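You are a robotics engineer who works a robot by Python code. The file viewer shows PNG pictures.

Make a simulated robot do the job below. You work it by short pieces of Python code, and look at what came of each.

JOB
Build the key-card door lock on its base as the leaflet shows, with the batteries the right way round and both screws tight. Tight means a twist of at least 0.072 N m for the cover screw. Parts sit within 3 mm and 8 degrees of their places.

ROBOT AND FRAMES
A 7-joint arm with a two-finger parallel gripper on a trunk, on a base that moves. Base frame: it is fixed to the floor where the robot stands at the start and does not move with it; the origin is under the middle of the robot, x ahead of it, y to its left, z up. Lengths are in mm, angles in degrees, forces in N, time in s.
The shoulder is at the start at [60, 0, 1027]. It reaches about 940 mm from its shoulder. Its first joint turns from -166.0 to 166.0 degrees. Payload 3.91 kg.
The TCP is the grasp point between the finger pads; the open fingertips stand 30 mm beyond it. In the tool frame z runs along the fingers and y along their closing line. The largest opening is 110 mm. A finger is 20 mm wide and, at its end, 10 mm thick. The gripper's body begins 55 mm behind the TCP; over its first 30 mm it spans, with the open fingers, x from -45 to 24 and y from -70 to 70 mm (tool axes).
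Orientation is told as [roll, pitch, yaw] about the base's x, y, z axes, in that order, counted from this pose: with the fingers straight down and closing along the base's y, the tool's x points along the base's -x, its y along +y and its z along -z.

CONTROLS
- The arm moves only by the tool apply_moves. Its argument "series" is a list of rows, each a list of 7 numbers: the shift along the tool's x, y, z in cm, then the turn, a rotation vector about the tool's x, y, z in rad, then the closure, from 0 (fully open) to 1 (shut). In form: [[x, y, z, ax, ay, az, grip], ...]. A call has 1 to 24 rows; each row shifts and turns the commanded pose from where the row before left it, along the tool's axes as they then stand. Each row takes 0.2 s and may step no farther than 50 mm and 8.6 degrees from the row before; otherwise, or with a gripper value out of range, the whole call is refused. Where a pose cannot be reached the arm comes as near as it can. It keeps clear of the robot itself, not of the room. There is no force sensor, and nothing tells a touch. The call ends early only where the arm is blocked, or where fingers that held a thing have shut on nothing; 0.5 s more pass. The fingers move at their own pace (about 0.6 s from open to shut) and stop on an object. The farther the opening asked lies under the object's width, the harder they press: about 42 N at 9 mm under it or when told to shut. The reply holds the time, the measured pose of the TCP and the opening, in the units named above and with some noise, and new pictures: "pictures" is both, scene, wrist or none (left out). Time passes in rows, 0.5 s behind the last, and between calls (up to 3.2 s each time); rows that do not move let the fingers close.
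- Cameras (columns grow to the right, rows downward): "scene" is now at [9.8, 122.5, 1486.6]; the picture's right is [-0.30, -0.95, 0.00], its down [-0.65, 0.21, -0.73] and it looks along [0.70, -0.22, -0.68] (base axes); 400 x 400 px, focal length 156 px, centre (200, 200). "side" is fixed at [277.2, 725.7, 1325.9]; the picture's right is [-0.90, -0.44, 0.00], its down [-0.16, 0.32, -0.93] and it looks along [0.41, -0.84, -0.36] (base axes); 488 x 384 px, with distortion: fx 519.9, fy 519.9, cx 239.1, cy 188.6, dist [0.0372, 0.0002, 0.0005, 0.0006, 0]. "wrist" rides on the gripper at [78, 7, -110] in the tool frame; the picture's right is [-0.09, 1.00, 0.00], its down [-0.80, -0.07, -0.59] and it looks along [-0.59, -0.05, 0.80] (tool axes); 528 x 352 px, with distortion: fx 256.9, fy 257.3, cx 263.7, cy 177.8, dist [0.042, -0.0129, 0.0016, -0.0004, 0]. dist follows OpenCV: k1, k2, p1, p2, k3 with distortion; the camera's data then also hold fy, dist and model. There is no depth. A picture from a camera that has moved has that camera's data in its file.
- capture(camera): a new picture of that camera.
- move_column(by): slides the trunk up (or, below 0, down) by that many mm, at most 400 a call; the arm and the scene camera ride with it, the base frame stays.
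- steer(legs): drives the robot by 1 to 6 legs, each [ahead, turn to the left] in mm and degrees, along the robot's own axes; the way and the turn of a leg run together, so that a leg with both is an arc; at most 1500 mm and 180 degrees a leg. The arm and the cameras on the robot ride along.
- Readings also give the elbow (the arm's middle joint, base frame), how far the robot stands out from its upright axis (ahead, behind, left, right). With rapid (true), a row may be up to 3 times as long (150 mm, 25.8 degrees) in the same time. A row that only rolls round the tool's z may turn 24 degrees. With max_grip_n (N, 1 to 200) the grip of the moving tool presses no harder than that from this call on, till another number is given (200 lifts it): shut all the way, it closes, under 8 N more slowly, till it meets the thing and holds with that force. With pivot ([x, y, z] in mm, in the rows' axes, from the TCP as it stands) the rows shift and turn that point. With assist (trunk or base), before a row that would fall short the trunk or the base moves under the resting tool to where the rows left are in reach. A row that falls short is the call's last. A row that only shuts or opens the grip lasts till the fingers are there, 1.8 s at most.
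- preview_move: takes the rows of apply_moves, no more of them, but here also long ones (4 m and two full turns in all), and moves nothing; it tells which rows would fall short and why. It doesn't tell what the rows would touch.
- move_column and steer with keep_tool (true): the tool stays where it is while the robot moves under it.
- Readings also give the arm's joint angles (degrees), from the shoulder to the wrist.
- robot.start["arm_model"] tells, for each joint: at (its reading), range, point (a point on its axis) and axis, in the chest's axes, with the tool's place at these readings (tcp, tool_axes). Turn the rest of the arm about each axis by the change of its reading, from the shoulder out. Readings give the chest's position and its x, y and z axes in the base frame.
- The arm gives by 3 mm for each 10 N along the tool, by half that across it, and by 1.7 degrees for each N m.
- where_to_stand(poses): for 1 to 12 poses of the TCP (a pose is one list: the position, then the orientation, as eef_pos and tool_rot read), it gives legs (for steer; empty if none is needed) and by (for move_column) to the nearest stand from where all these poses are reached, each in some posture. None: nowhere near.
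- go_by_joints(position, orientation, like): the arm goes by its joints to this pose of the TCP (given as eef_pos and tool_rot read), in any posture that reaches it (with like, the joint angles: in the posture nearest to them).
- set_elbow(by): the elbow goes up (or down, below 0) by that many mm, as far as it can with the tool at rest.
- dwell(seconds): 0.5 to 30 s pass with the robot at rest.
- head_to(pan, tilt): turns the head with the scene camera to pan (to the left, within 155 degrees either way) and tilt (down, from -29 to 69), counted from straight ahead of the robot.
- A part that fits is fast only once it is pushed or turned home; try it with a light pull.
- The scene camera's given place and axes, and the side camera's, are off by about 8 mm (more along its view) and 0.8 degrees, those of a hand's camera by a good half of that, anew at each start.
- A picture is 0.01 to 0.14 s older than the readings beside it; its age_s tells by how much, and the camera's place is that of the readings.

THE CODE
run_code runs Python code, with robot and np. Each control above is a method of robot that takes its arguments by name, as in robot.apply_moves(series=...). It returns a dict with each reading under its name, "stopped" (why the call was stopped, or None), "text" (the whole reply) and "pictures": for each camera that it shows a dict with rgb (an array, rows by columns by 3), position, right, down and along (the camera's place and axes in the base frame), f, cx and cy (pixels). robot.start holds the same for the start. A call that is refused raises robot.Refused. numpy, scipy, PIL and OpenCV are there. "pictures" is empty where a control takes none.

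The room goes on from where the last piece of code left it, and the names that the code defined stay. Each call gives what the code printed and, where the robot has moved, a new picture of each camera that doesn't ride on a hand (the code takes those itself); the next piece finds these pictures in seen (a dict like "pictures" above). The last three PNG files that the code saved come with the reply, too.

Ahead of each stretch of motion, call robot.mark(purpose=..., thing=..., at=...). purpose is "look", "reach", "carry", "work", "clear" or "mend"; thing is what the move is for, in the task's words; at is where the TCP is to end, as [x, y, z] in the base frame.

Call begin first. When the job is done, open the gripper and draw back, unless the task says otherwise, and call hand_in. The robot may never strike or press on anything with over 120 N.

Request:
begin()

```text
The code runs in /workdir/runs/start0.
time_s: 0.0
eef_pos: [178.4, -285.0, 1101.3]
tool_rot: [0.0, 0.0, 0.0]
opening: 110.1
joint angles: [4.3, -18.2, -51.5, 122.7, -15.2, 69.5, -48.9]
elbow: [-37.7, -21.2, 1398.3]
trunk travel left (down, up): [-472.0, 138.0]
robot x, y, heading: [2.8, -2.6, 0.1]
stands out: [250.0, 250.0, 258.0, 355.0]
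chest position: [-0.6, 1.4, 1027.0]
chest axes: [[1.0, 0.0, 0.0], [0.0, 1.0, 0.0], [0.0, 0.0, 1.0]]
head pan, tilt: [-17.7, 43.0]
at 0 s; pictures: scene, side
```

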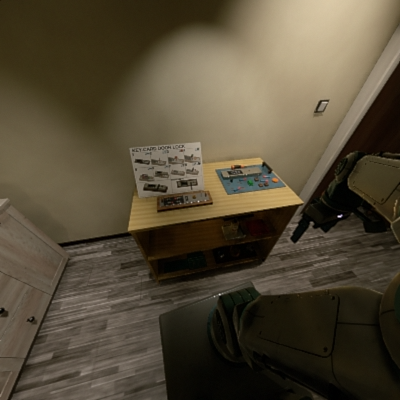

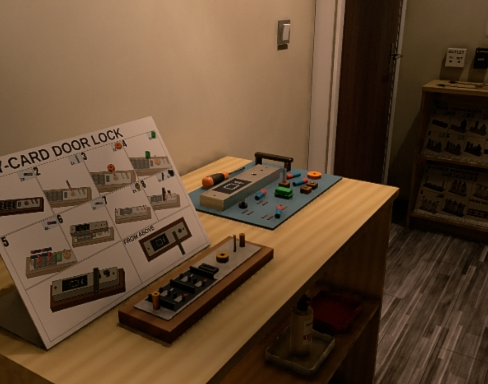

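```python
from PIL import Image
import cv2
s=robot.start
print({k:v for k,v in s.items() if k!='pictures'})
for k,p in s['pictures'].items():
    print(k,{a:b for a,b in p.items() if a!='rgb'})
def save(p,name,box=None,sc=2):
    im=Image.fromarray(np.asarray(p['rgb'] if isinstance(p,dict) else p).astype(np.uint8))
    if box: im=im.crop(box)
    im=im.resize((int(im.width*sc),int(im.height*sc)),Image.LANCZOS)
    im.save(name)
save(s['pictures']['side'],'side.png',(0,100,400,384),3)
save(s['pictures']['scene'],'scene.png',(110,120,320,260),6)
r=robot.capture(camera='wrist')
print(r.keys())
save(r['pictures']['wrist'],'w.png')
```

```text
{'stopped': None, 'text': 'time_s: 0.0\neef_pos: [178.4, -285.0, 1101.3]\ntool_rot: [0.0, 0.0, 0.0]\nopening: 110.1\njoint angles: [4.3, -18.2, -51.5, 122.7, -15.2, 69.5, -48.9]\nelbow: [-37.7, -21.2, 1398.3]\ntrunk travel left (down, up): [-472.0, 138.0]\nrobot x, y, heading: [2.8, -2.6, 0.1]\nstands out: [250.0, 250.0, 258.0, 355.0]\nchest position: [-0.6, 1.4, 1027.0]\nchest axes: [[1.0, 0.0, 0.0], [0.0, 1.0, 0.0], [0.0, 0.0, 1.0]]\nhead pan, tilt: [-17.7, 43.0]', 'time_s': 0.0, 'eef_pos': [178.4, -285.0, 1101.3], 'tool_rot': [0.0, 0.0, 0.0], 'opening': 110.1, 'joint angles': [4.3, -18.2, -51.5, 122.7, -15.2, 69.5, -48.9], 'elbow': [-37.7, -21.2, 1398.3], 'trunk travel left (down, up)': [-472.0, 138.0], 'robot x, y, heading': [2.8, -2.6, 0.1], 'stands out': [250.0, 250.0, 258.0, 355.0], 'chest position': [-0.6, 1.4, 1027.0], 'chest axes': [[1.0, 0.0, 0.0], [0.0, 1.0, 0.0], [0.0, 0.0, 1.0]], 'head pan, tilt': [-17.7, 43.0], 'arm_model': {'at': [4.27, -18.24, -51.47, 122.73, -15.15, 69.55, -48.88], 'range': [[-164.0, 164.0], [-84.0, 118.0], [-147.0, 147.0], [2.0, 147.0], [-164.0, 164.0], [-115.0, 115.0], [-172.0, 172.0]], 'point': [[60.0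, 0.0, -159.9], [60.0, 0.0, 0.1], [24.4, 2.7, 108.3], [-38.5, -22.3, 368.3], [31.4, -117.5, 363.4], [178.1, -285.5, 280.2], [178.1, -285.5, 210.2]], 'axis': [[0.0, 0.0, -1.0], [0.0744, 0.9972, 0.0], [-0.3122, 0.0233, 0.9497], [0.7873, 0.5659, 0.2449], [0.6161, -0.7059, -0.3495], [0.7534, 0.6576, 0.0], [0.0, 0.0, -1.0]], 'slides': [False, False, False, False, False, False, False], 'tcp': [178.1, -285.5, 75.2], 'tool_axes': [[-1.0, 0.0001, 0.0], [0.0001, 1.0, 0.0], [0.0, 0.0, -1.0]]}}
scene {'position': array([   9.8,  122.5, 1486.6]), 'right': array([-0.3033, -0.9529,  0.    ]), 'down': array([-0.6494,  0.2067, -0.7318]), 'along': array([ 0.6974, -0.222 , -0.6815]), 'f': 155.8, 'cx': 200.0, 'cy': 200.0, 'age_s': 0.12}
wrist {'position': array([  99.3, -278.7, 1212.8]), 'right': array([0.0895, 0.996 , 0.001 ]), 'down': array([ 0.8002, -0.0724,  0.5954]), 'along': array([ 0.5931, -0.0524, -0.8034]), 'f': 256.9, 'cx': 263.7, 'cy': 177.8, 'fy': 257.3, 'dist': array([ 0.042 , -0.0129,  0.0016, -0.0004,  0.    ]), 'model': 'radial', 'age_s': 0.136}
side {'position': array([ 277.2,  725.7, 1325.9]), 'right': array([-0.8997, -0.4365,  0.    ]), 'down': array([-0.1562,  0.3219, -0.9338]), 'along': array([ 0.4076, -0.8401, -0.3578]), 'f': 519.9, 'cx': 239.1, 'cy': 188.6, 'fy': 519.9, 'dist': array([0.0372, 0.0002, 0.0005, 0.0006, 0.    ]), 'model': 'radial', 'age_s': 0.114}
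dict_keys(['stopped', 'text', 'taken', 'pictures'])
at 0 s; pictures: side.png, scene.png, w.png
```

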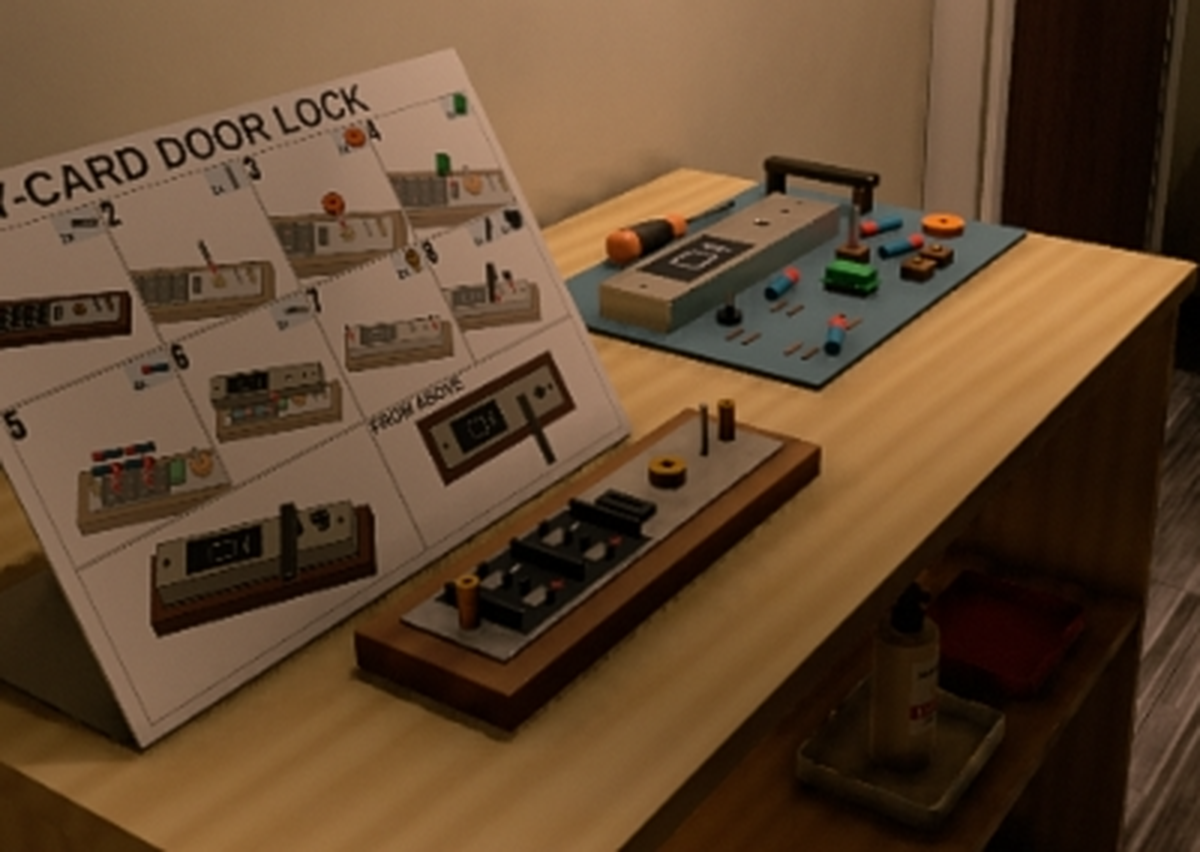

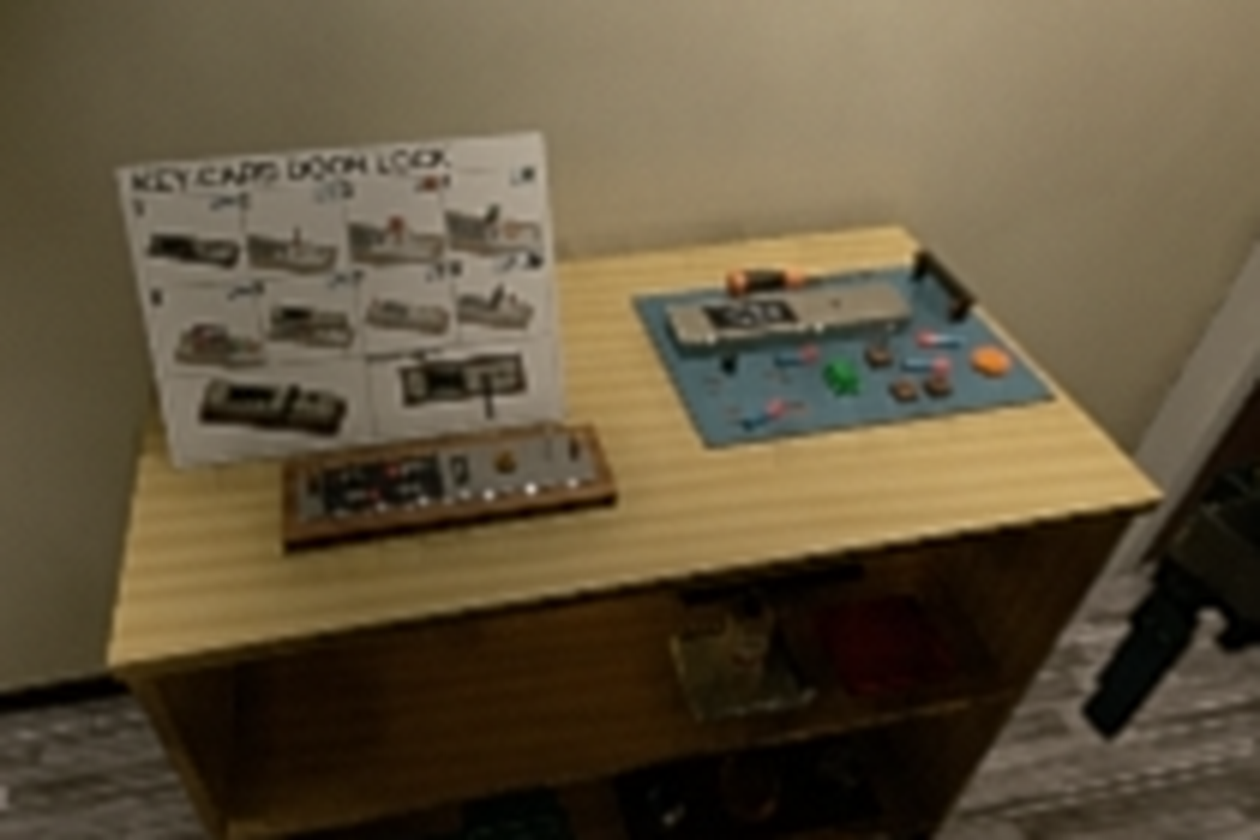

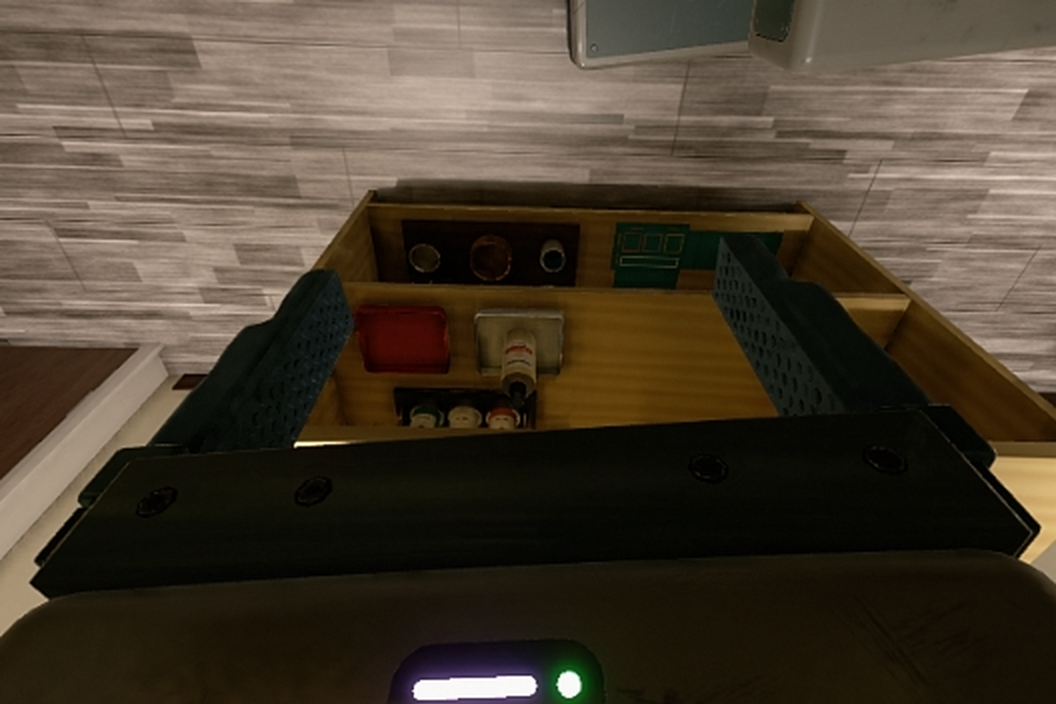

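```python
from scipy.spatial.transform import Rotation as Rot
np.set_printoptions(precision=2,suppress=True,linewidth=150)
def KD(p):
    K=np.array([[p['f'],0,p['cx']],[0,p.get('fy',p['f']),p['cy']],[0,0,1.]])
    return K,np.array(p.get('dist',np.zeros(5)),float)
def Rc(p): return np.array([p['right'],p['down'],p['along']],float)
def ray(p,u,v):
    K,D=KD(p)
    n=cv2.undistortPoints(np.array([[[u,v]]],float),K,D)[0,0]
    d=Rc(p).T@np.array([n[0],n[1],1]); return np.array(p['position'],float),d/np.linalg.norm(d)
def onz(p,u,v,z):
    o,d=ray(p,u,v); return o+d*(z-o[2])/d[2]
def proj(p,X):
    K,D=KD(p); X=np.atleast_2d(np.array(X,float))
    c=(X-p['position'])@Rc(p).T
    return cv2.projectPoints(c,np.zeros(3),np.zeros(3),K,D)[0][:,0]
def tri(obs):
    A=np.zeros((3,3));b=np.zeros(3);rs=[]
    for p,u,v in obs:
        o,d=ray(p,u,v);M=np.eye(3)-np.outer(d,d);A+=M;b+=M@o;rs.append((o,M))
    X=np.linalg.solve(A,b)
    return X,np.array([np.linalg.norm(M@(X-o)) for o,M in rs])
def cap(cam,n=6):
    ps=[robot.capture(camera=cam)['pictures'][cam] for i in range(n)]
    p=dict(ps[-1]); p['rgb']=np.mean([q['rgb'].astype(float) for q in ps],0)
    for k in ['position','right','down','along']: p[k]=np.mean([q[k] for q in ps],0)
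    p['all']=ps
    return p
sd0=cap('side',8); sc0=cap('scene',8)
print(np.std([q['rgb'].astype(float) for q in sd0['all']],0).mean())
def S(x,y): return (sd0,x/3-.5,100+y/3-.5)
def C(x,y): return (sc0,110+x/6-.5,120+y/6-.5)
for n,a,b in [('table FR',(1196,262),(1160,497)),('table BR',(685,168),(900,227)),('mat FL',(820,385),(708,447)),('mat FR',(1027,231),(1053,398)),('orange',(942,220),(990,358)),('hub',(667,465),(505,458)),('leaf TR',(453,48),(541,131)),('leaf BL',(141,748),(174,467)),('baseFL',(510,697),(285,540)),('baseFR',(821,447),(617,487)),('sdrv',(620,245),(735,282))]:
    print(n,*tri([S(*a),C(*b)]))
def gam(a,g=0.7,k=1.0): return np.clip(255*(np.clip(np.asarray(a,float)*k,0,255)/255)**g,0,255)
save(gam(sd0['rgb']),'a.png',(180,140,350,240),8)
save(gam(sd0['rgb']),'b.png',(110,220,280,350),8)
save(gam(sd0['rgb']),'c.png',(0,110,220,350),5)
```

```text
0.6988690719194942
table FR [ 476.96 -696.57  812.73] [6.07 6.07]
table BR [1045.19 -758.31  816.3 ] [12.15 12.15]
mat FL [ 682.97 -279.91  820.64] [6.09 6.09]
mat FR [ 636.71 -690.25  822.68] [8.11 8.11]
orange [ 712.64 -658.09  833.18] [8.68 8.68]
hub [696.01 -55.98 855.57] [4.7 4.7]
leaf TR [ 922.45 -167.25 1084.14] [8.65 8.65]
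leaf BL [819.96 270.75 826.5 ] [4.48 4.48]
baseFL [667.4  170.72 837.5 ] [3.71 3.71]
baseFR [ 632.01 -153.97  840.09] [7.98 7.98]
sdrv [ 947.04 -438.97  842.23] [8.53 8.53]
at 0 s; pictures: a.png, b.png, c.png
```

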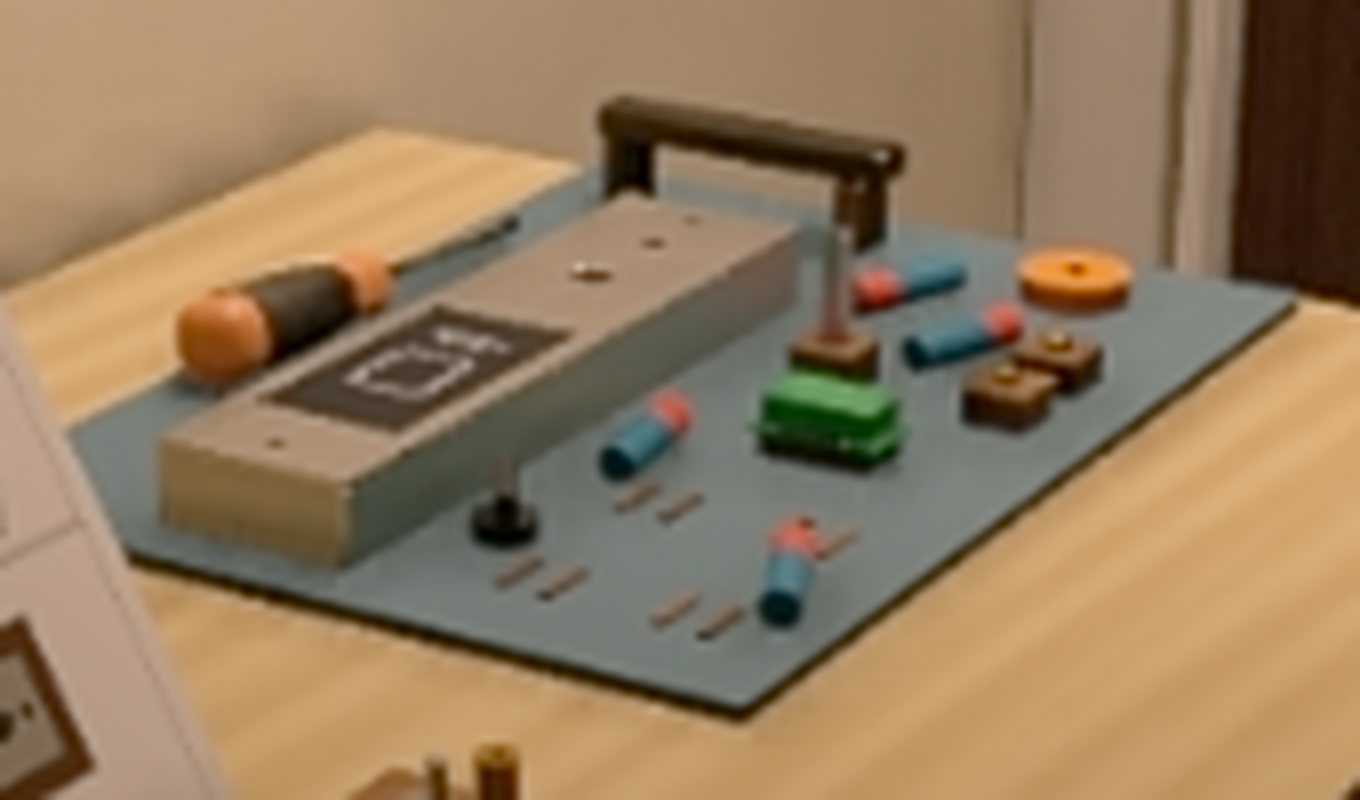

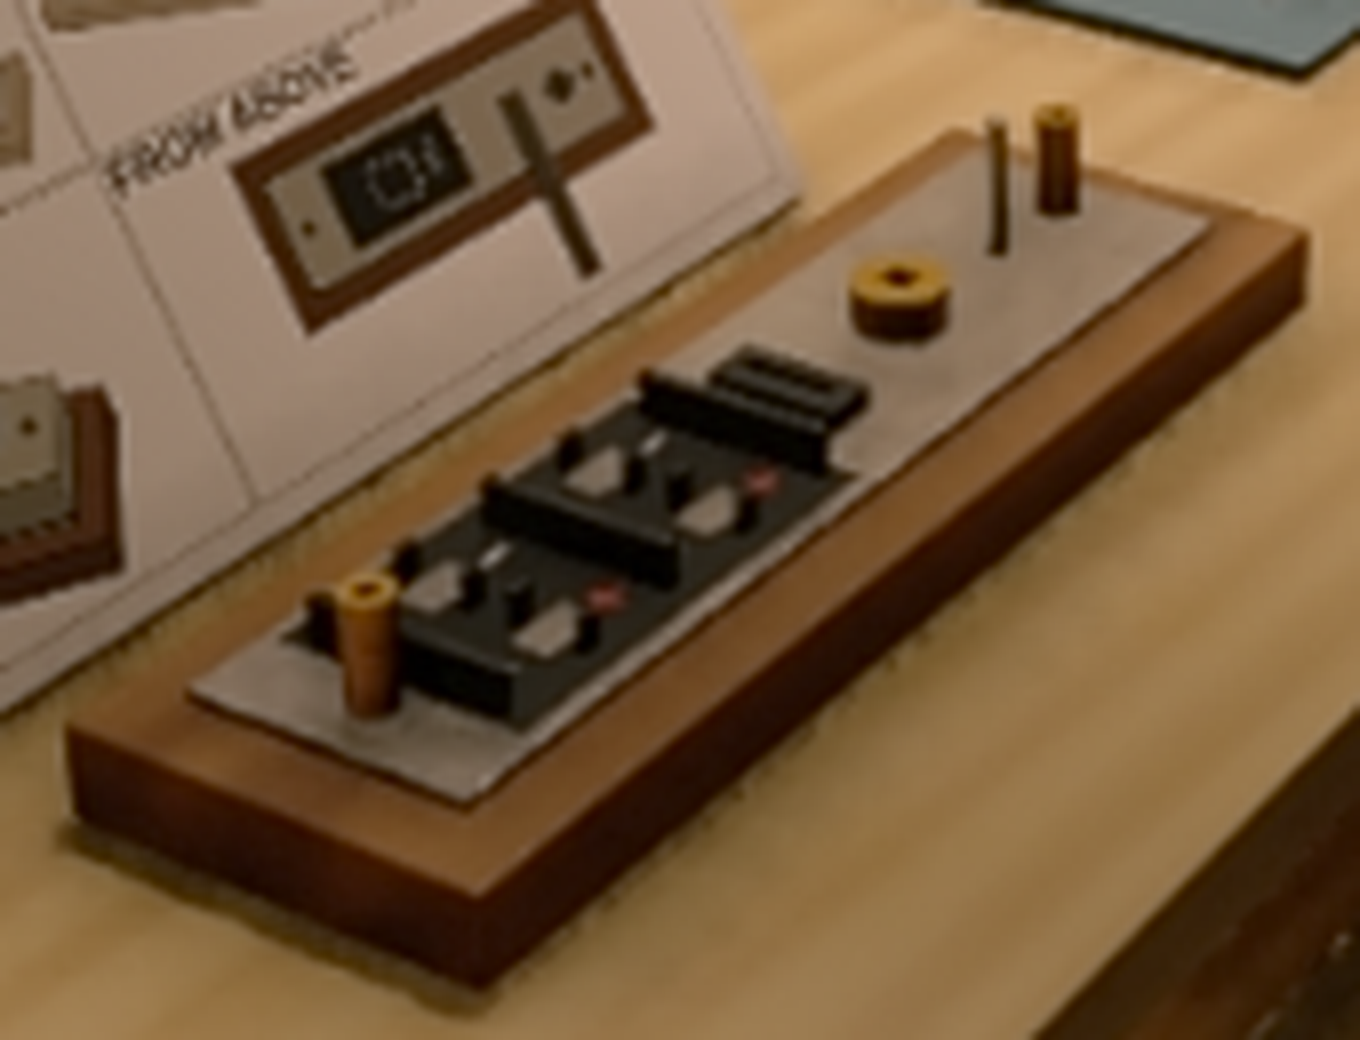

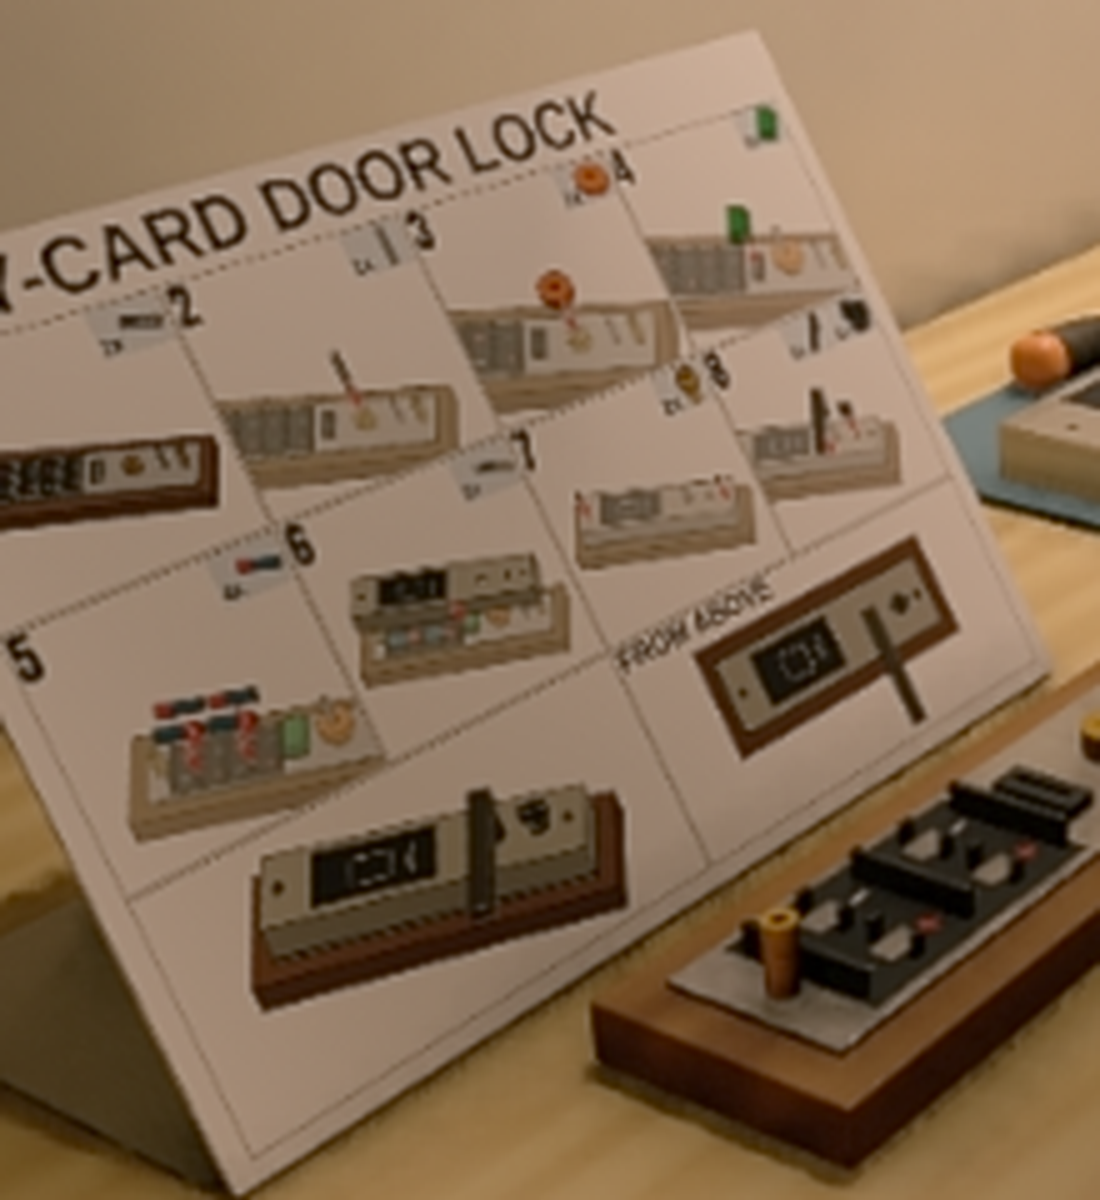

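```python
w0=cap('wrist',10)
for q in w0['all']: print(q['position'],np.array(q['along'])*100,q['age_s'])
r=robot.capture(camera='wrist'); print(r['text'],r['taken'])
# rectify leaflet
TR=np.array([922.45,-167.25,1084.14]);BL=np.array([819.96,270.75,826.5])
BR=onz(sd0,1052/5-.5,110+672/5-.5,826.5); print(BR)
TL=BL+TR-BR
W,H=1400,1000
uu,vv=np.meshgrid(np.linspace(0,1,W),np.linspace(0,1,H))
P=TL+uu[...,None]*(TR-TL)+vv[...,None]*(BL-TL)
def projf(p,X):
    K,D=KD(p); c=(X-p['position'])@Rc(p).T
    x=c[...,0]/c[...,2];y=c[...,1]/c[...,2];r2=x*x+y*y
    k=1+D[0]*r2+D[1]*r2*r2
    xd=x*k+2*D[2]*x*y+D[3]*(r2+2*x*x); yd=y*k+D[2]*(r2+2*y*y)+2*D[3]*x*y
    return np.stack([K[0,0]*xd+K[0,2],K[1,1]*yd+K[1,2]],-1)
m=projf(sd0,P).astype(np.float32)
save(gam(cv2.remap(sd0['rgb'].astype(np.float32),m[...,0],m[...,1],cv2.INTER_LANCZOS4),0.8,1.5),'a.png',sc=1)
print(robot.where_to_stand(poses=[[860,-690,880,0,0,-6],[950,-470,860,0,0,-96],[715,150,900,0,0,-6],[715,150,1030,0,0,-6],[712,-658,860,0,0,-6]]))
```

```text
[  99.3 -278.7 1212.8] [ 59.31  -5.24 -80.34] 0.136
[  99.3 -278.7 1212.8] [ 59.31  -5.24 -80.34] 0.136
[  99.3 -278.7 1212.8] [ 59.31  -5.24 -80.34] 0.136
[  99.3 -278.7 1212.8] [ 59.31  -5.24 -80.34] 0.136
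[  99.3 -278.7 1212.8] [ 59.31  -5.24 -80.34] 0.136
[  99.3 -278.7 1212.8] [ 59.31  -5.24 -80.34] 0.136
[  99.3 -278.7 1212.8] [ 59.31  -5.24 -80.34] 0.136
[  99.3 -278.7 1212.8] [ 59.31  -5.24 -80.34] 0.136
[  99.3 -278.7 1212.8] [ 59.31  -5.24 -80.34] 0.136
[  99.3 -278.7 1212.8] [ 59.31  -5.24 -80.34] 0.136
taken 
[ 759.6  -128.06  826.5 ]
{'stopped': None, 'text': 'legs: [[0.0, -53.1], [375.0, 0.0], [0.0, 53.1]]\nby: 100.0', 'legs': [[0.0, -53.1], [375.0, 0.0], [0.0, 53.1]], 'by': 100.0, 'pictures': {}}
at 0 s; pictures: scene, side, a.png
```

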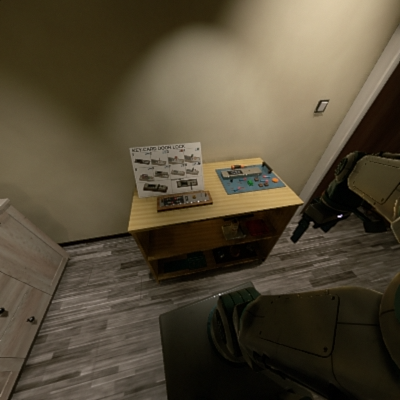

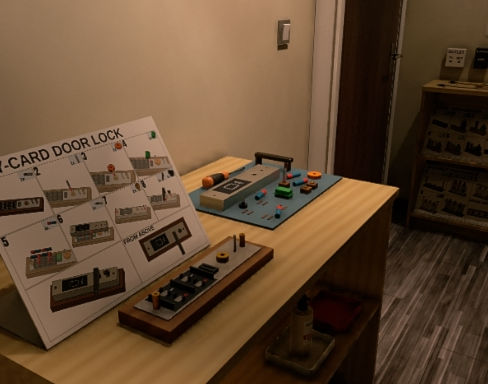

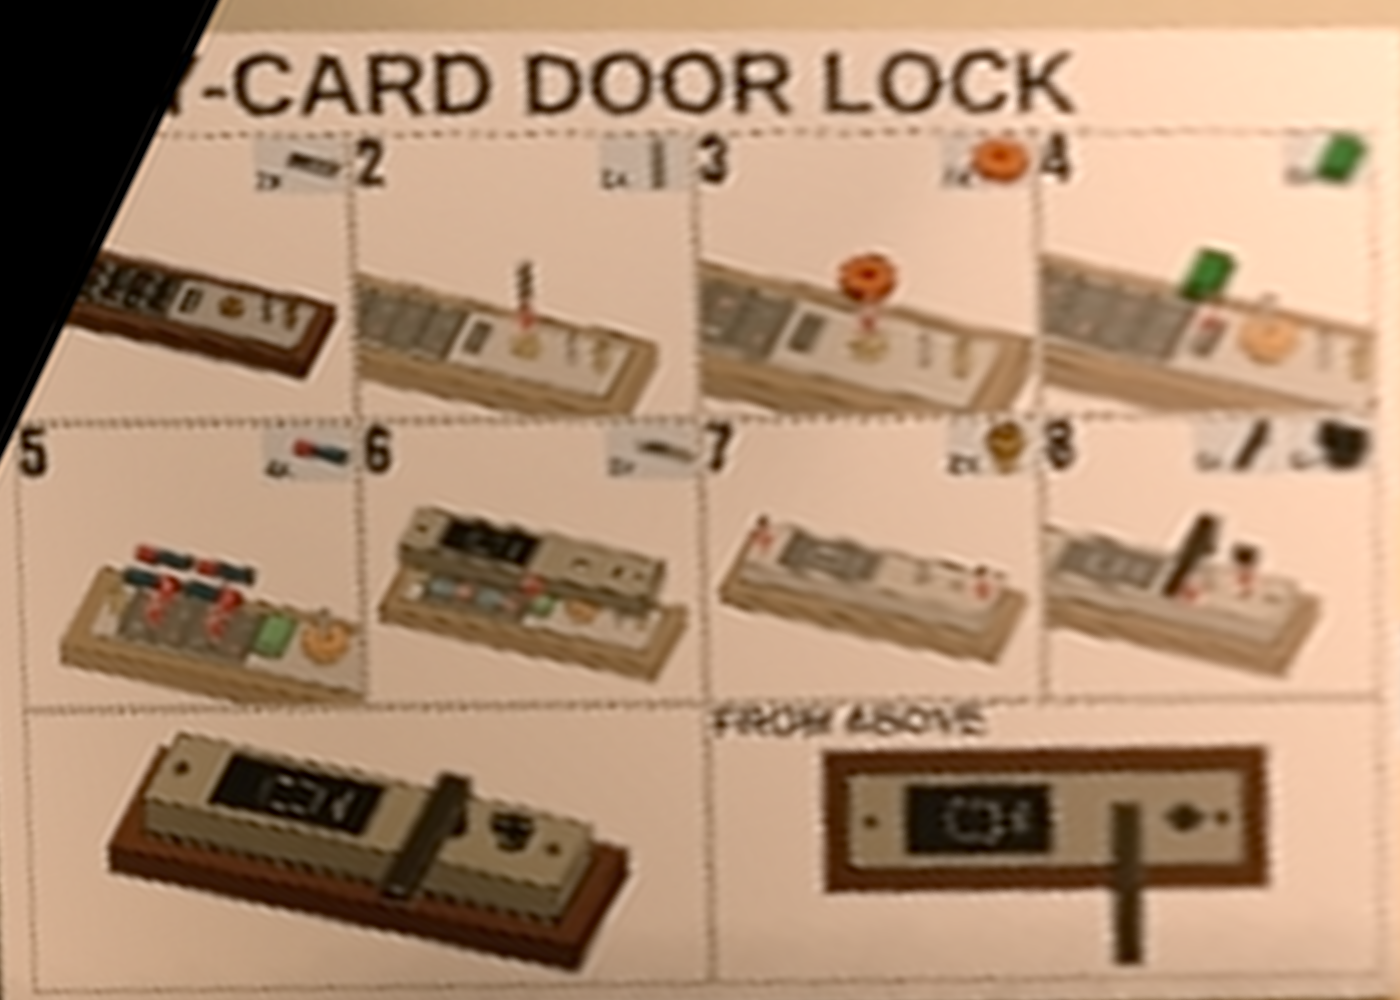

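```python
from scipy.optimize import least_squares
AM=robot.start['arm_model']; Q0=np.array(AM['at']); QR=np.array(AM['range']); AP=np.array(AM['point']); AA=np.array(AM['axis'])
R0=np.diag([-1.,1,-1])
def Rt(rpy): return Rot.from_euler('xyz',rpy,degrees=True).as_matrix()@R0   # columns = tool axes
def rpy(R): return Rot.from_matrix(R@R0.T).as_euler('xyz',degrees=True)
def Rz(a): return Rot.from_euler('z',a,degrees=True).as_matrix()
def fk(q):
    R=np.eye(3);t=np.zeros(3)
    for i in range(7):
        Ri=Rot.from_rotvec(AA[i]/np.linalg.norm(AA[i])*np.radians(q[i]-Q0[i])).as_matrix(); ti=AP[i]-Ri@AP[i]
        t=R@ti+t; R=R@Ri
    return R@np.array(AM['tcp'])+t, R@R0
def ik(p,R,chest,head,q0=Q0):
    Rh=Rz(head); pl=Rh.T@(np.array(p)-chest); Rl=Rh.T@R
    def f(q):
        a,b=fk(q); return np.r_[a-pl,300*Rot.from_matrix(b@Rl.T).as_rotvec(),0.02*(q-q0)]
    r=least_squares(f,np.clip(q0,QR[:,0]+.1,QR[:,1]-.1),bounds=(QR[:,0],QR[:,1]))
    return r.x,np.linalg.norm(r.fun[:6])
for zc in (1027,1100):
  print(zc)
  for P in [[870,-690,890,0,0,-6],[950,-470,860,0,0,-96],[950,-470,860,0,0,84],[950,-470,850,0,-50,-96],[715,150,900,0,0,-6],[715,150,1080,0,0,-6],[690,-120,1080,0,0,-6],[712,-658,860,0,0,-6],[715,110,880,0,0,84],[715,110,880,0,0,-96]]:
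    print(P,*ik(P[:3],Rt(P[3:]),np.array([220,-320,zc]),-6))
```

```text
1027
[870, -690, 890, 0, 0, -6] [ 17.73  62.41 -20.33  48.53  18.94  71.58 -33.64] 0.028495245886872116
[950, -470, 860, 0, 0, -96] [ -7.17  64.76 -32.18  53.26  31.08  69.    69.97] 0.0301606869925346
[950, -470, 860, 0, 0, 84] [  3.59  61.45  -5.85  53.25   5.65  65.54 -98.73] 0.02293166836512375
[950, -470, 850, 0, -50, -96] [-27.96  79.72 -57.03  52.47   6.85  65.78  94.28] 0.024992453233879677
[715, 150, 900, 0, 0, -6] [-64.8   52.62 -21.3   67.26  18.84  63.39  42.79] 0.017551462580389778
[715, 150, 1080, 0, 0, -6] [-63.27  45.94 -22.95  49.43  16.3   87.12  46.03] 0.02816390187817109
[690, -120, 1080, 0, 0, -6] [-48.52  13.69 -18.8  100.21   4.76  66.88  28.35] 0.010599759643724492
[712, -658, 860, 0, 0, -6] [ 16.36  42.39 -21.41  95.74  20.11  45.71 -46.85] 0.007001412531990848
[715, 110, 880, 0, 0, 84] [-53.19  47.96  -3.55  76.89   3.22  55.25 -41.02] 0.009940913293724958
[715, 110, 880, 0, 0, -96] [-72.31  53.51 -37.13  76.9   33.82  60.71 119.92] 0.0228051338819943
1100
[870, -690, 890, 0, 0, -6] [ 18.17  67.54 -18.64  50.14  19.07  64.71 -33.91] 0.026149166586492932
[950, -470, 860, 0, 0, -96] [ -6.55  70.63 -30.51  53.33  32.52  63.02  69.36] 0.030211730327416295
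[950, -470, 860, 0, 0, 84] [  4.39  67.45  -4.    53.32   4.29  59.35 -98.1 ] 0.022648734649635682
[950, -470, 850, 0, -50, -96] [-26.2   86.63 -55.27  48.39   7.64  64.04  98.74] 0.02883887960873876
[715, 150, 900, 0, 0, -6] [-64.5   58.34 -20.44  68.81  20.92  56.38  41.48] 0.017266973600363528
[715, 150, 1080, 0, 0, -6] [-64.42  47.03 -22.28  59.6   16.6   76.17  44.75] 0.020758174865472358
[690, -120, 1080, 0, 0, -6] [-50.2   18.31 -21.14 107.11   7.86  55.99  25.64] 0.010770097096163377
[712, -658, 860, 0, 0, -6] [ 19.81  49.4  -16.46  95.78  20.55  37.82 -47.18] 0.007582983789132372
[715, 110, 880, 0, 0, 84] [-52.56  54.36  -2.49  77.63   2.73  48.07 -40.71] 0.009555788671062753
[715, 110, 880, 0, 0, -96] [-71.27  59.74 -34.96  77.63  37.56  54.31 117.7 ] 0.02382344296665427
at 0 s; pictures: none, as the robot has not moved
```

```python
print(onz(*C(108,665),815),onz(*C(1160,497),815))
robot.mark(purpose='reach',thing='stand at the table with the lock parts',at=[360,-622,1101])
r=robot.steer(legs=[[0,-70],[226,0],[184,64]])
print(r['text'])
```

```text
[590.21 335.78 815.  ] [ 482.6  -699.81  815.  ]
time_s: 7.5
eef_pos: [384.3, -611.3, 1100.8]
tool_rot: [0.1, 0.0, -4.3]
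opening: 110.1
joint angles: [4.3, -18.3, -51.5, 122.8, -15.2, 69.5, -48.9]
elbow: [188.2, -331.3, 1396.0]
trunk travel left (down, up): [-472.0, 138.0]
robot x, y, heading: [228.5, -312.7, -4.3]
stands out: [258.0, 256.0, 258.0, 356.0]
chest position: [228.5, -312.9, 1026.2]
chest axes: [[0.9971, -0.0757, 0.0002], [0.0757, 0.9971, 0.0], [-0.0002, 0.0, 1.0]]
head pan, tilt: [-17.7, 43.0]
at 8 s; pictures: scene, side
```

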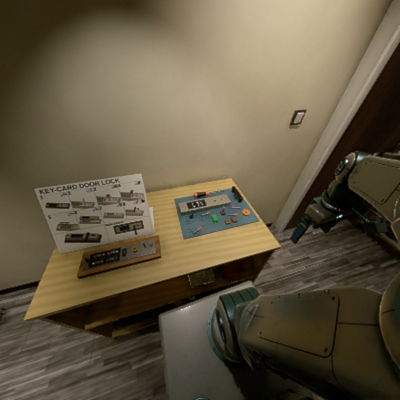

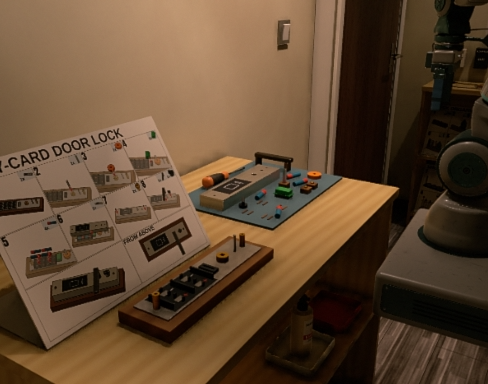

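```python
from scipy.spatial.transform import Slerp
class St: pass
st=St(); st.p=np.array(r['eef_pos']); st.R=Rt([0,0,-4.33]); st.g=0.0; st.last=r; st.log=[]
sc1=cap('scene',8)
def G(w): return float(np.clip(1-w/110.,0,1))
def rows_from(poses):
    p,R=st.p.copy(),st.R.copy(); rows=[]
    for p2,R2,g in poses:
        rows.append([*(R.T@(p2-p)/10),*Rot.from_matrix(R.T@R2).as_rotvec(),g]); p,R=p2,R2
    return [[float(x) for x in row] for row in rows]
def plan(wps,v=42,w=7.5,blend=40,ease=True):
    """wps: list of (pos,R or None,grip or None); smooth path"""
    P=[st.p];Rs=[st.R];Gs=[st.g]
    for p,R,g in wps:
        P.append(np.array(p,float));Rs.append(Rs[-1] if R is None else R);Gs.append(Gs[-1] if g is None else g)
    L=[max(np.linalg.norm(P[i+1]-P[i])/v,np.degrees(Rot.from_matrix(Rs[i].T@Rs[i+1]).magnitude())/w,1e-3) for i in range(len(wps))]
    T=np.r_[0,np.cumsum(L)]; sl=Slerp(T,Rot.from_matrix(Rs)); P=np.array(P)
    lin=lambda t:np.array([np.interp(t,T,P[:,k]) for k in range(3)])
    def pos(t):
        for i in range(1,len(T)-1):
            b=min(blend/v,L[i-1]/2,L[i]/2)
            if b>0 and abs(t-T[i])<b:
                u=(t-T[i]+b)/(2*b); return (1-u)**2*lin(T[i]-b)+2*u*(1-u)*P[i]+u*u*lin(T[i]+b)
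        return lin(t)
    n=1
    while True:
        wt=np.array([min(1,(i+1)/2.5,(n-i)/2.5) for i in range(n)]) if ease else np.ones(n)
        if wt.sum()>=T[-1]-1e-9: break
        n+=1
    ts=np.minimum(np.cumsum(wt)/wt.sum()*T[-1],T[-1])
    return [(pos(t),sl(t).as_matrix(),float(np.interp(t,T,Gs))) for t in ts]
def run(poses,quiet=False,**kw):
    k=int(np.ceil(len(poses)/24)); m=int(np.ceil(len(poses)/k))
    for i in range(0,len(poses),m):
        ch=poses[i:i+m]
        r=robot.apply_moves(series=rows_from(ch),**kw); st.last=r
        st.p,st.R,st.g=ch[-1][0].copy(),ch[-1][1].copy(),ch[-1][2]
        e=np.array(r['eef_pos'])-st.p; er=np.degrees(Rot.from_matrix(Rt(r['tool_rot'])@st.R.T).as_rotvec())
        st.log.append((st.p.copy(),st.R.copy(),r))
        if not quiet: print('t',r['time_s'],'pos',r['eef_pos'],'rot',r['tool_rot'],'open',r['opening'],'err',e,er,'q',r['joint angles'],'chest z',r['chest position'][2])
        if r['stopped']:
            print('STOPPED',r['text']); st.p=np.array(r['eef_pos']); st.R=Rt(r['tool_rot']); break
    return r
def go(p,R=None,g=None,v=42,w=7.5,**kw): return run(plan([(p,R,g)],v,w),**kw)
def grip(g,**kw): return run([(st.p,st.R,g)],**kw)
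def Y(a): return Rt([0,0,a])
WP={}
def shot(name,n=6):
    p=cap('wrist',n); del p['all']; p['cp']=st.p.copy();p['cR']=st.R.copy();p['mp']=np.array(st.last['eef_pos']);p['mR']=Rt(st.last['tool_rot']);p['open']=st.last['opening'];p['li']=len(st.log)-1
    WP[name]=p; return p
from PIL import ImageDraw
def zoom(p,name,box=None,sc=None,g=0.7,k=1.0,pts=None,lines=None):
    a=p['rgb']; H,W=a.shape[:2]
    if box is None: box=(0,0,W,H)
    box=[int(round(b)) for b in box]
    if sc is None: sc=min(1300/(box[2]-box[0]),1000/(box[3]-box[1]))
    im=Image.fromarray(gam(a,g,k).astype(np.uint8)).crop(box); im=im.resize((int(im.width*sc),int(im.height*sc)),Image.BICUBIC)
    d=ImageDraw.Draw(im); T=lambda u,v:((u-box[0]+.5)*sc,(v-box[1]+.5)*sc)
    stp=5 if sc>=10 else 10 if sc>=5 else 20
    for u in range(-(-box[0]//stp)*stp,box[2],stp):
        x=T(u,0)[0]; d.line([x,0,x,8],fill='yellow'); d.text((x+2,8),str(u),fill='yellow')
    for v in range(-(-box[1]//stp)*stp,box[3],stp):
        y=T(0,v)[1]; d.line([0,y,8,y],fill='yellow'); d.text((10,y-5),str(v),fill='yellow')
    if pts is not None:
        for u,v in pts:
            x,y=T(u,v); d.ellipse([x-2,y-2,x+2,y+2],fill='cyan')
    if lines is not None:
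        for l in lines: d.line([T(u,v) for u,v in l],fill='cyan')
    im.save(name)
robot.mark(purpose='reach',thing='spindle',at=[720,-540,1000])
go([720,-540,1000],Y(-6))
p=shot('m1'); zoom(p,'a.png',sc=2.5)
```

```text
t 10.2 pos [719.1, -540.3, 1000.4] rot [-0.1, 0.3, -5.8] open 110.1 err [-0.9 -0.3  0.4] [-0.07  0.31  0.2 ] q [-6.4, 25.2, -37.8, 102.3, 17.5, 58.7, -36.4] chest z 1025.9
at 10 s; pictures: scene, side, a.png
```

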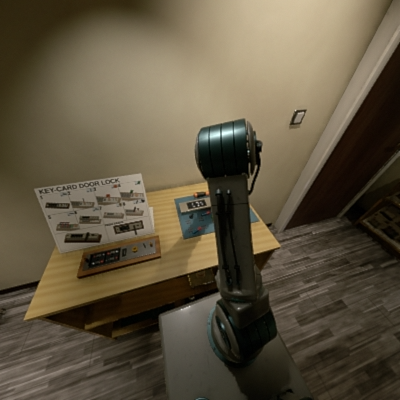

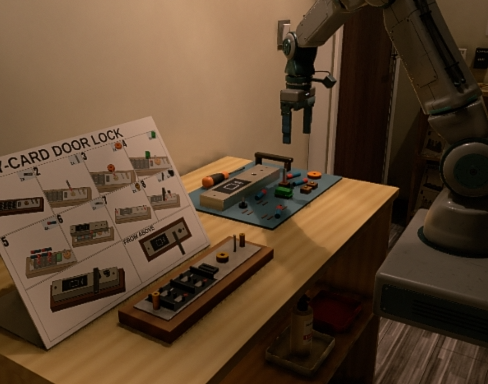

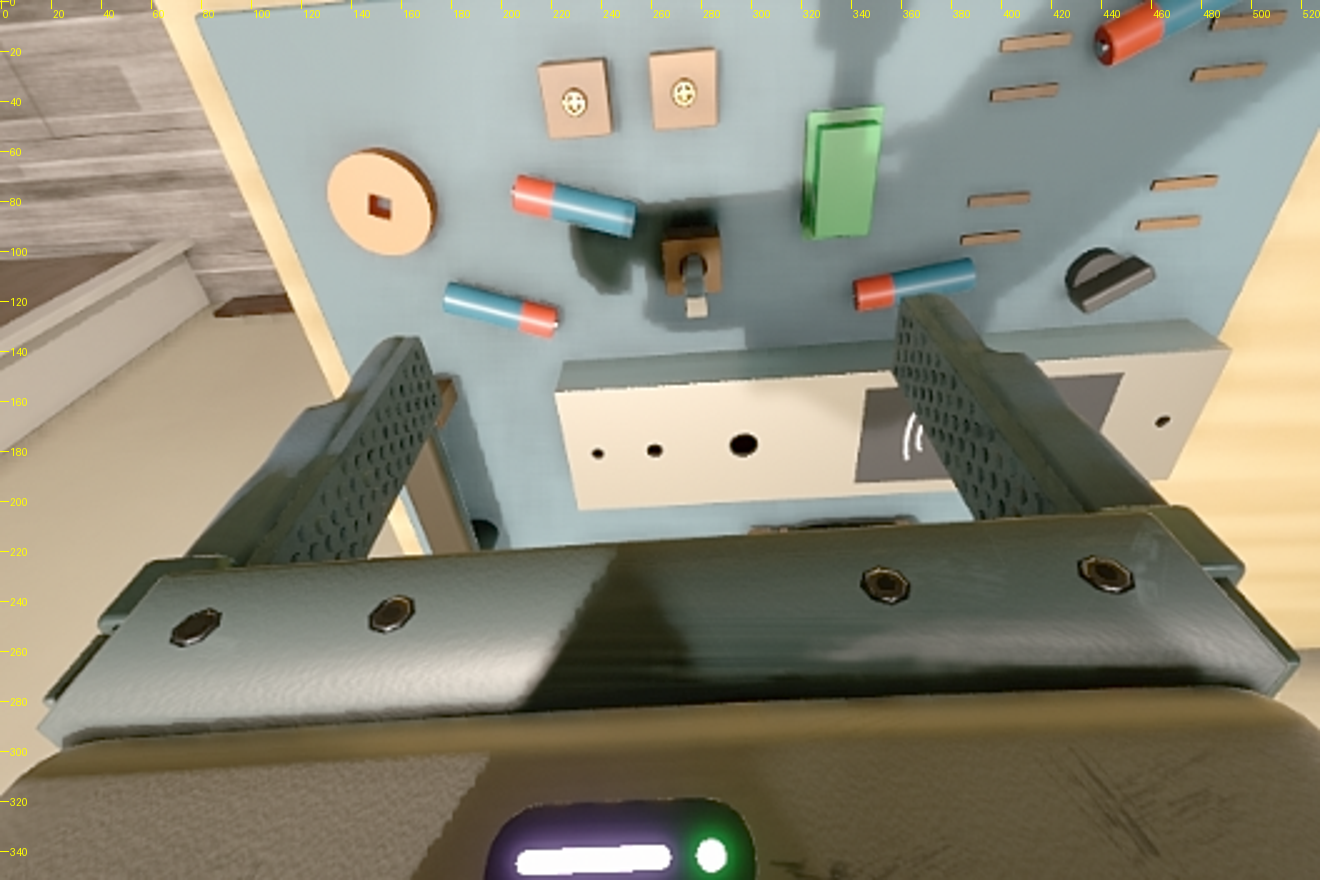

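```python
p=WP['m1']
print(p['mR'].T@(p['position']-p['mp'])); print((Rc(p)@p['mR']*100))
print(R0.T@(w0['position']-np.array(robot.start['eef_pos']))); print(Rc(w0)@R0*100)
def tl(p,X): return p['mp']+np.atleast_2d(X)@p['mR'].T
L=[]
for sgn in(1,-1):
    L.append(proj(p,tl(p,[[10,55*sgn,-30],[10,55*sgn,30],[-10,55*sgn,30],[-10,55*sgn,-30]])))
    L.append(proj(p,tl(p,[[10,55*sgn,30],[10,65*sgn,30]])))
zoom(p,'a.png',(60,110,220,240),8,g=1,lines=L)
zoom(p,'b.png',(330,100,490,230),8,g=1,lines=L)
zoom(p,'c.png',(200,10,360,135),8,g=1)
for n,(u,v),(x,y) in [('disc',(151.5,82),(1075,268)),('screwR',(229,40.5),(1057,345)),('screwL',(273,36.5),(1008,375)),('spin top',(278,122),(835,228)),('cov hole',(297,177),(592,271)),('cov h2',(261.5,179.5),(654,242)),('cov hL',(464.5,168),(277,442)),('cov FL',(492,139),(350,487)),('mat FR',(77.5,6),(1297,298))]:
    print(n,*tri([(p,u,v),(sd0,180+x/8-.5,140+y/8-.5)]))
```

```text
[  77.26    8.6  -109.91]
[[ -9.05  99.58   0.04]
 [-79.98  -7.25 -59.59]
 [-59.34  -5.42  80.31]]
[  79.1    6.3 -111.5]
[[ -8.95  99.6   -0.1 ]
 [-80.02  -7.24 -59.54]
 [-59.31  -5.24  80.34]]
disc [ 703.56 -657.42  826.08] [2.53 2.53]
screwR [ 679.96 -564.63  830.92] [2.24 2.24]
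screwL [ 683.74 -522.56  833.6 ] [1.68 1.68]
spin top [ 751.12 -530.63  873.04] [0.65 0.65]
cov hole [ 837.83 -519.8   848.74] [0.98 0.98]
cov h2 [ 834.42 -564.84  846.32] [1.46 1.46]
cov hL [ 857.5  -324.86  852.11] [2.3 2.3]
cov FL [ 822.43 -305.28  850.85] [2.9 2.9]
mat FR [ 630.12 -698.55  813.89] [4.24 4.24]
at 10 s; pictures: a.png, b.png, c.png
```

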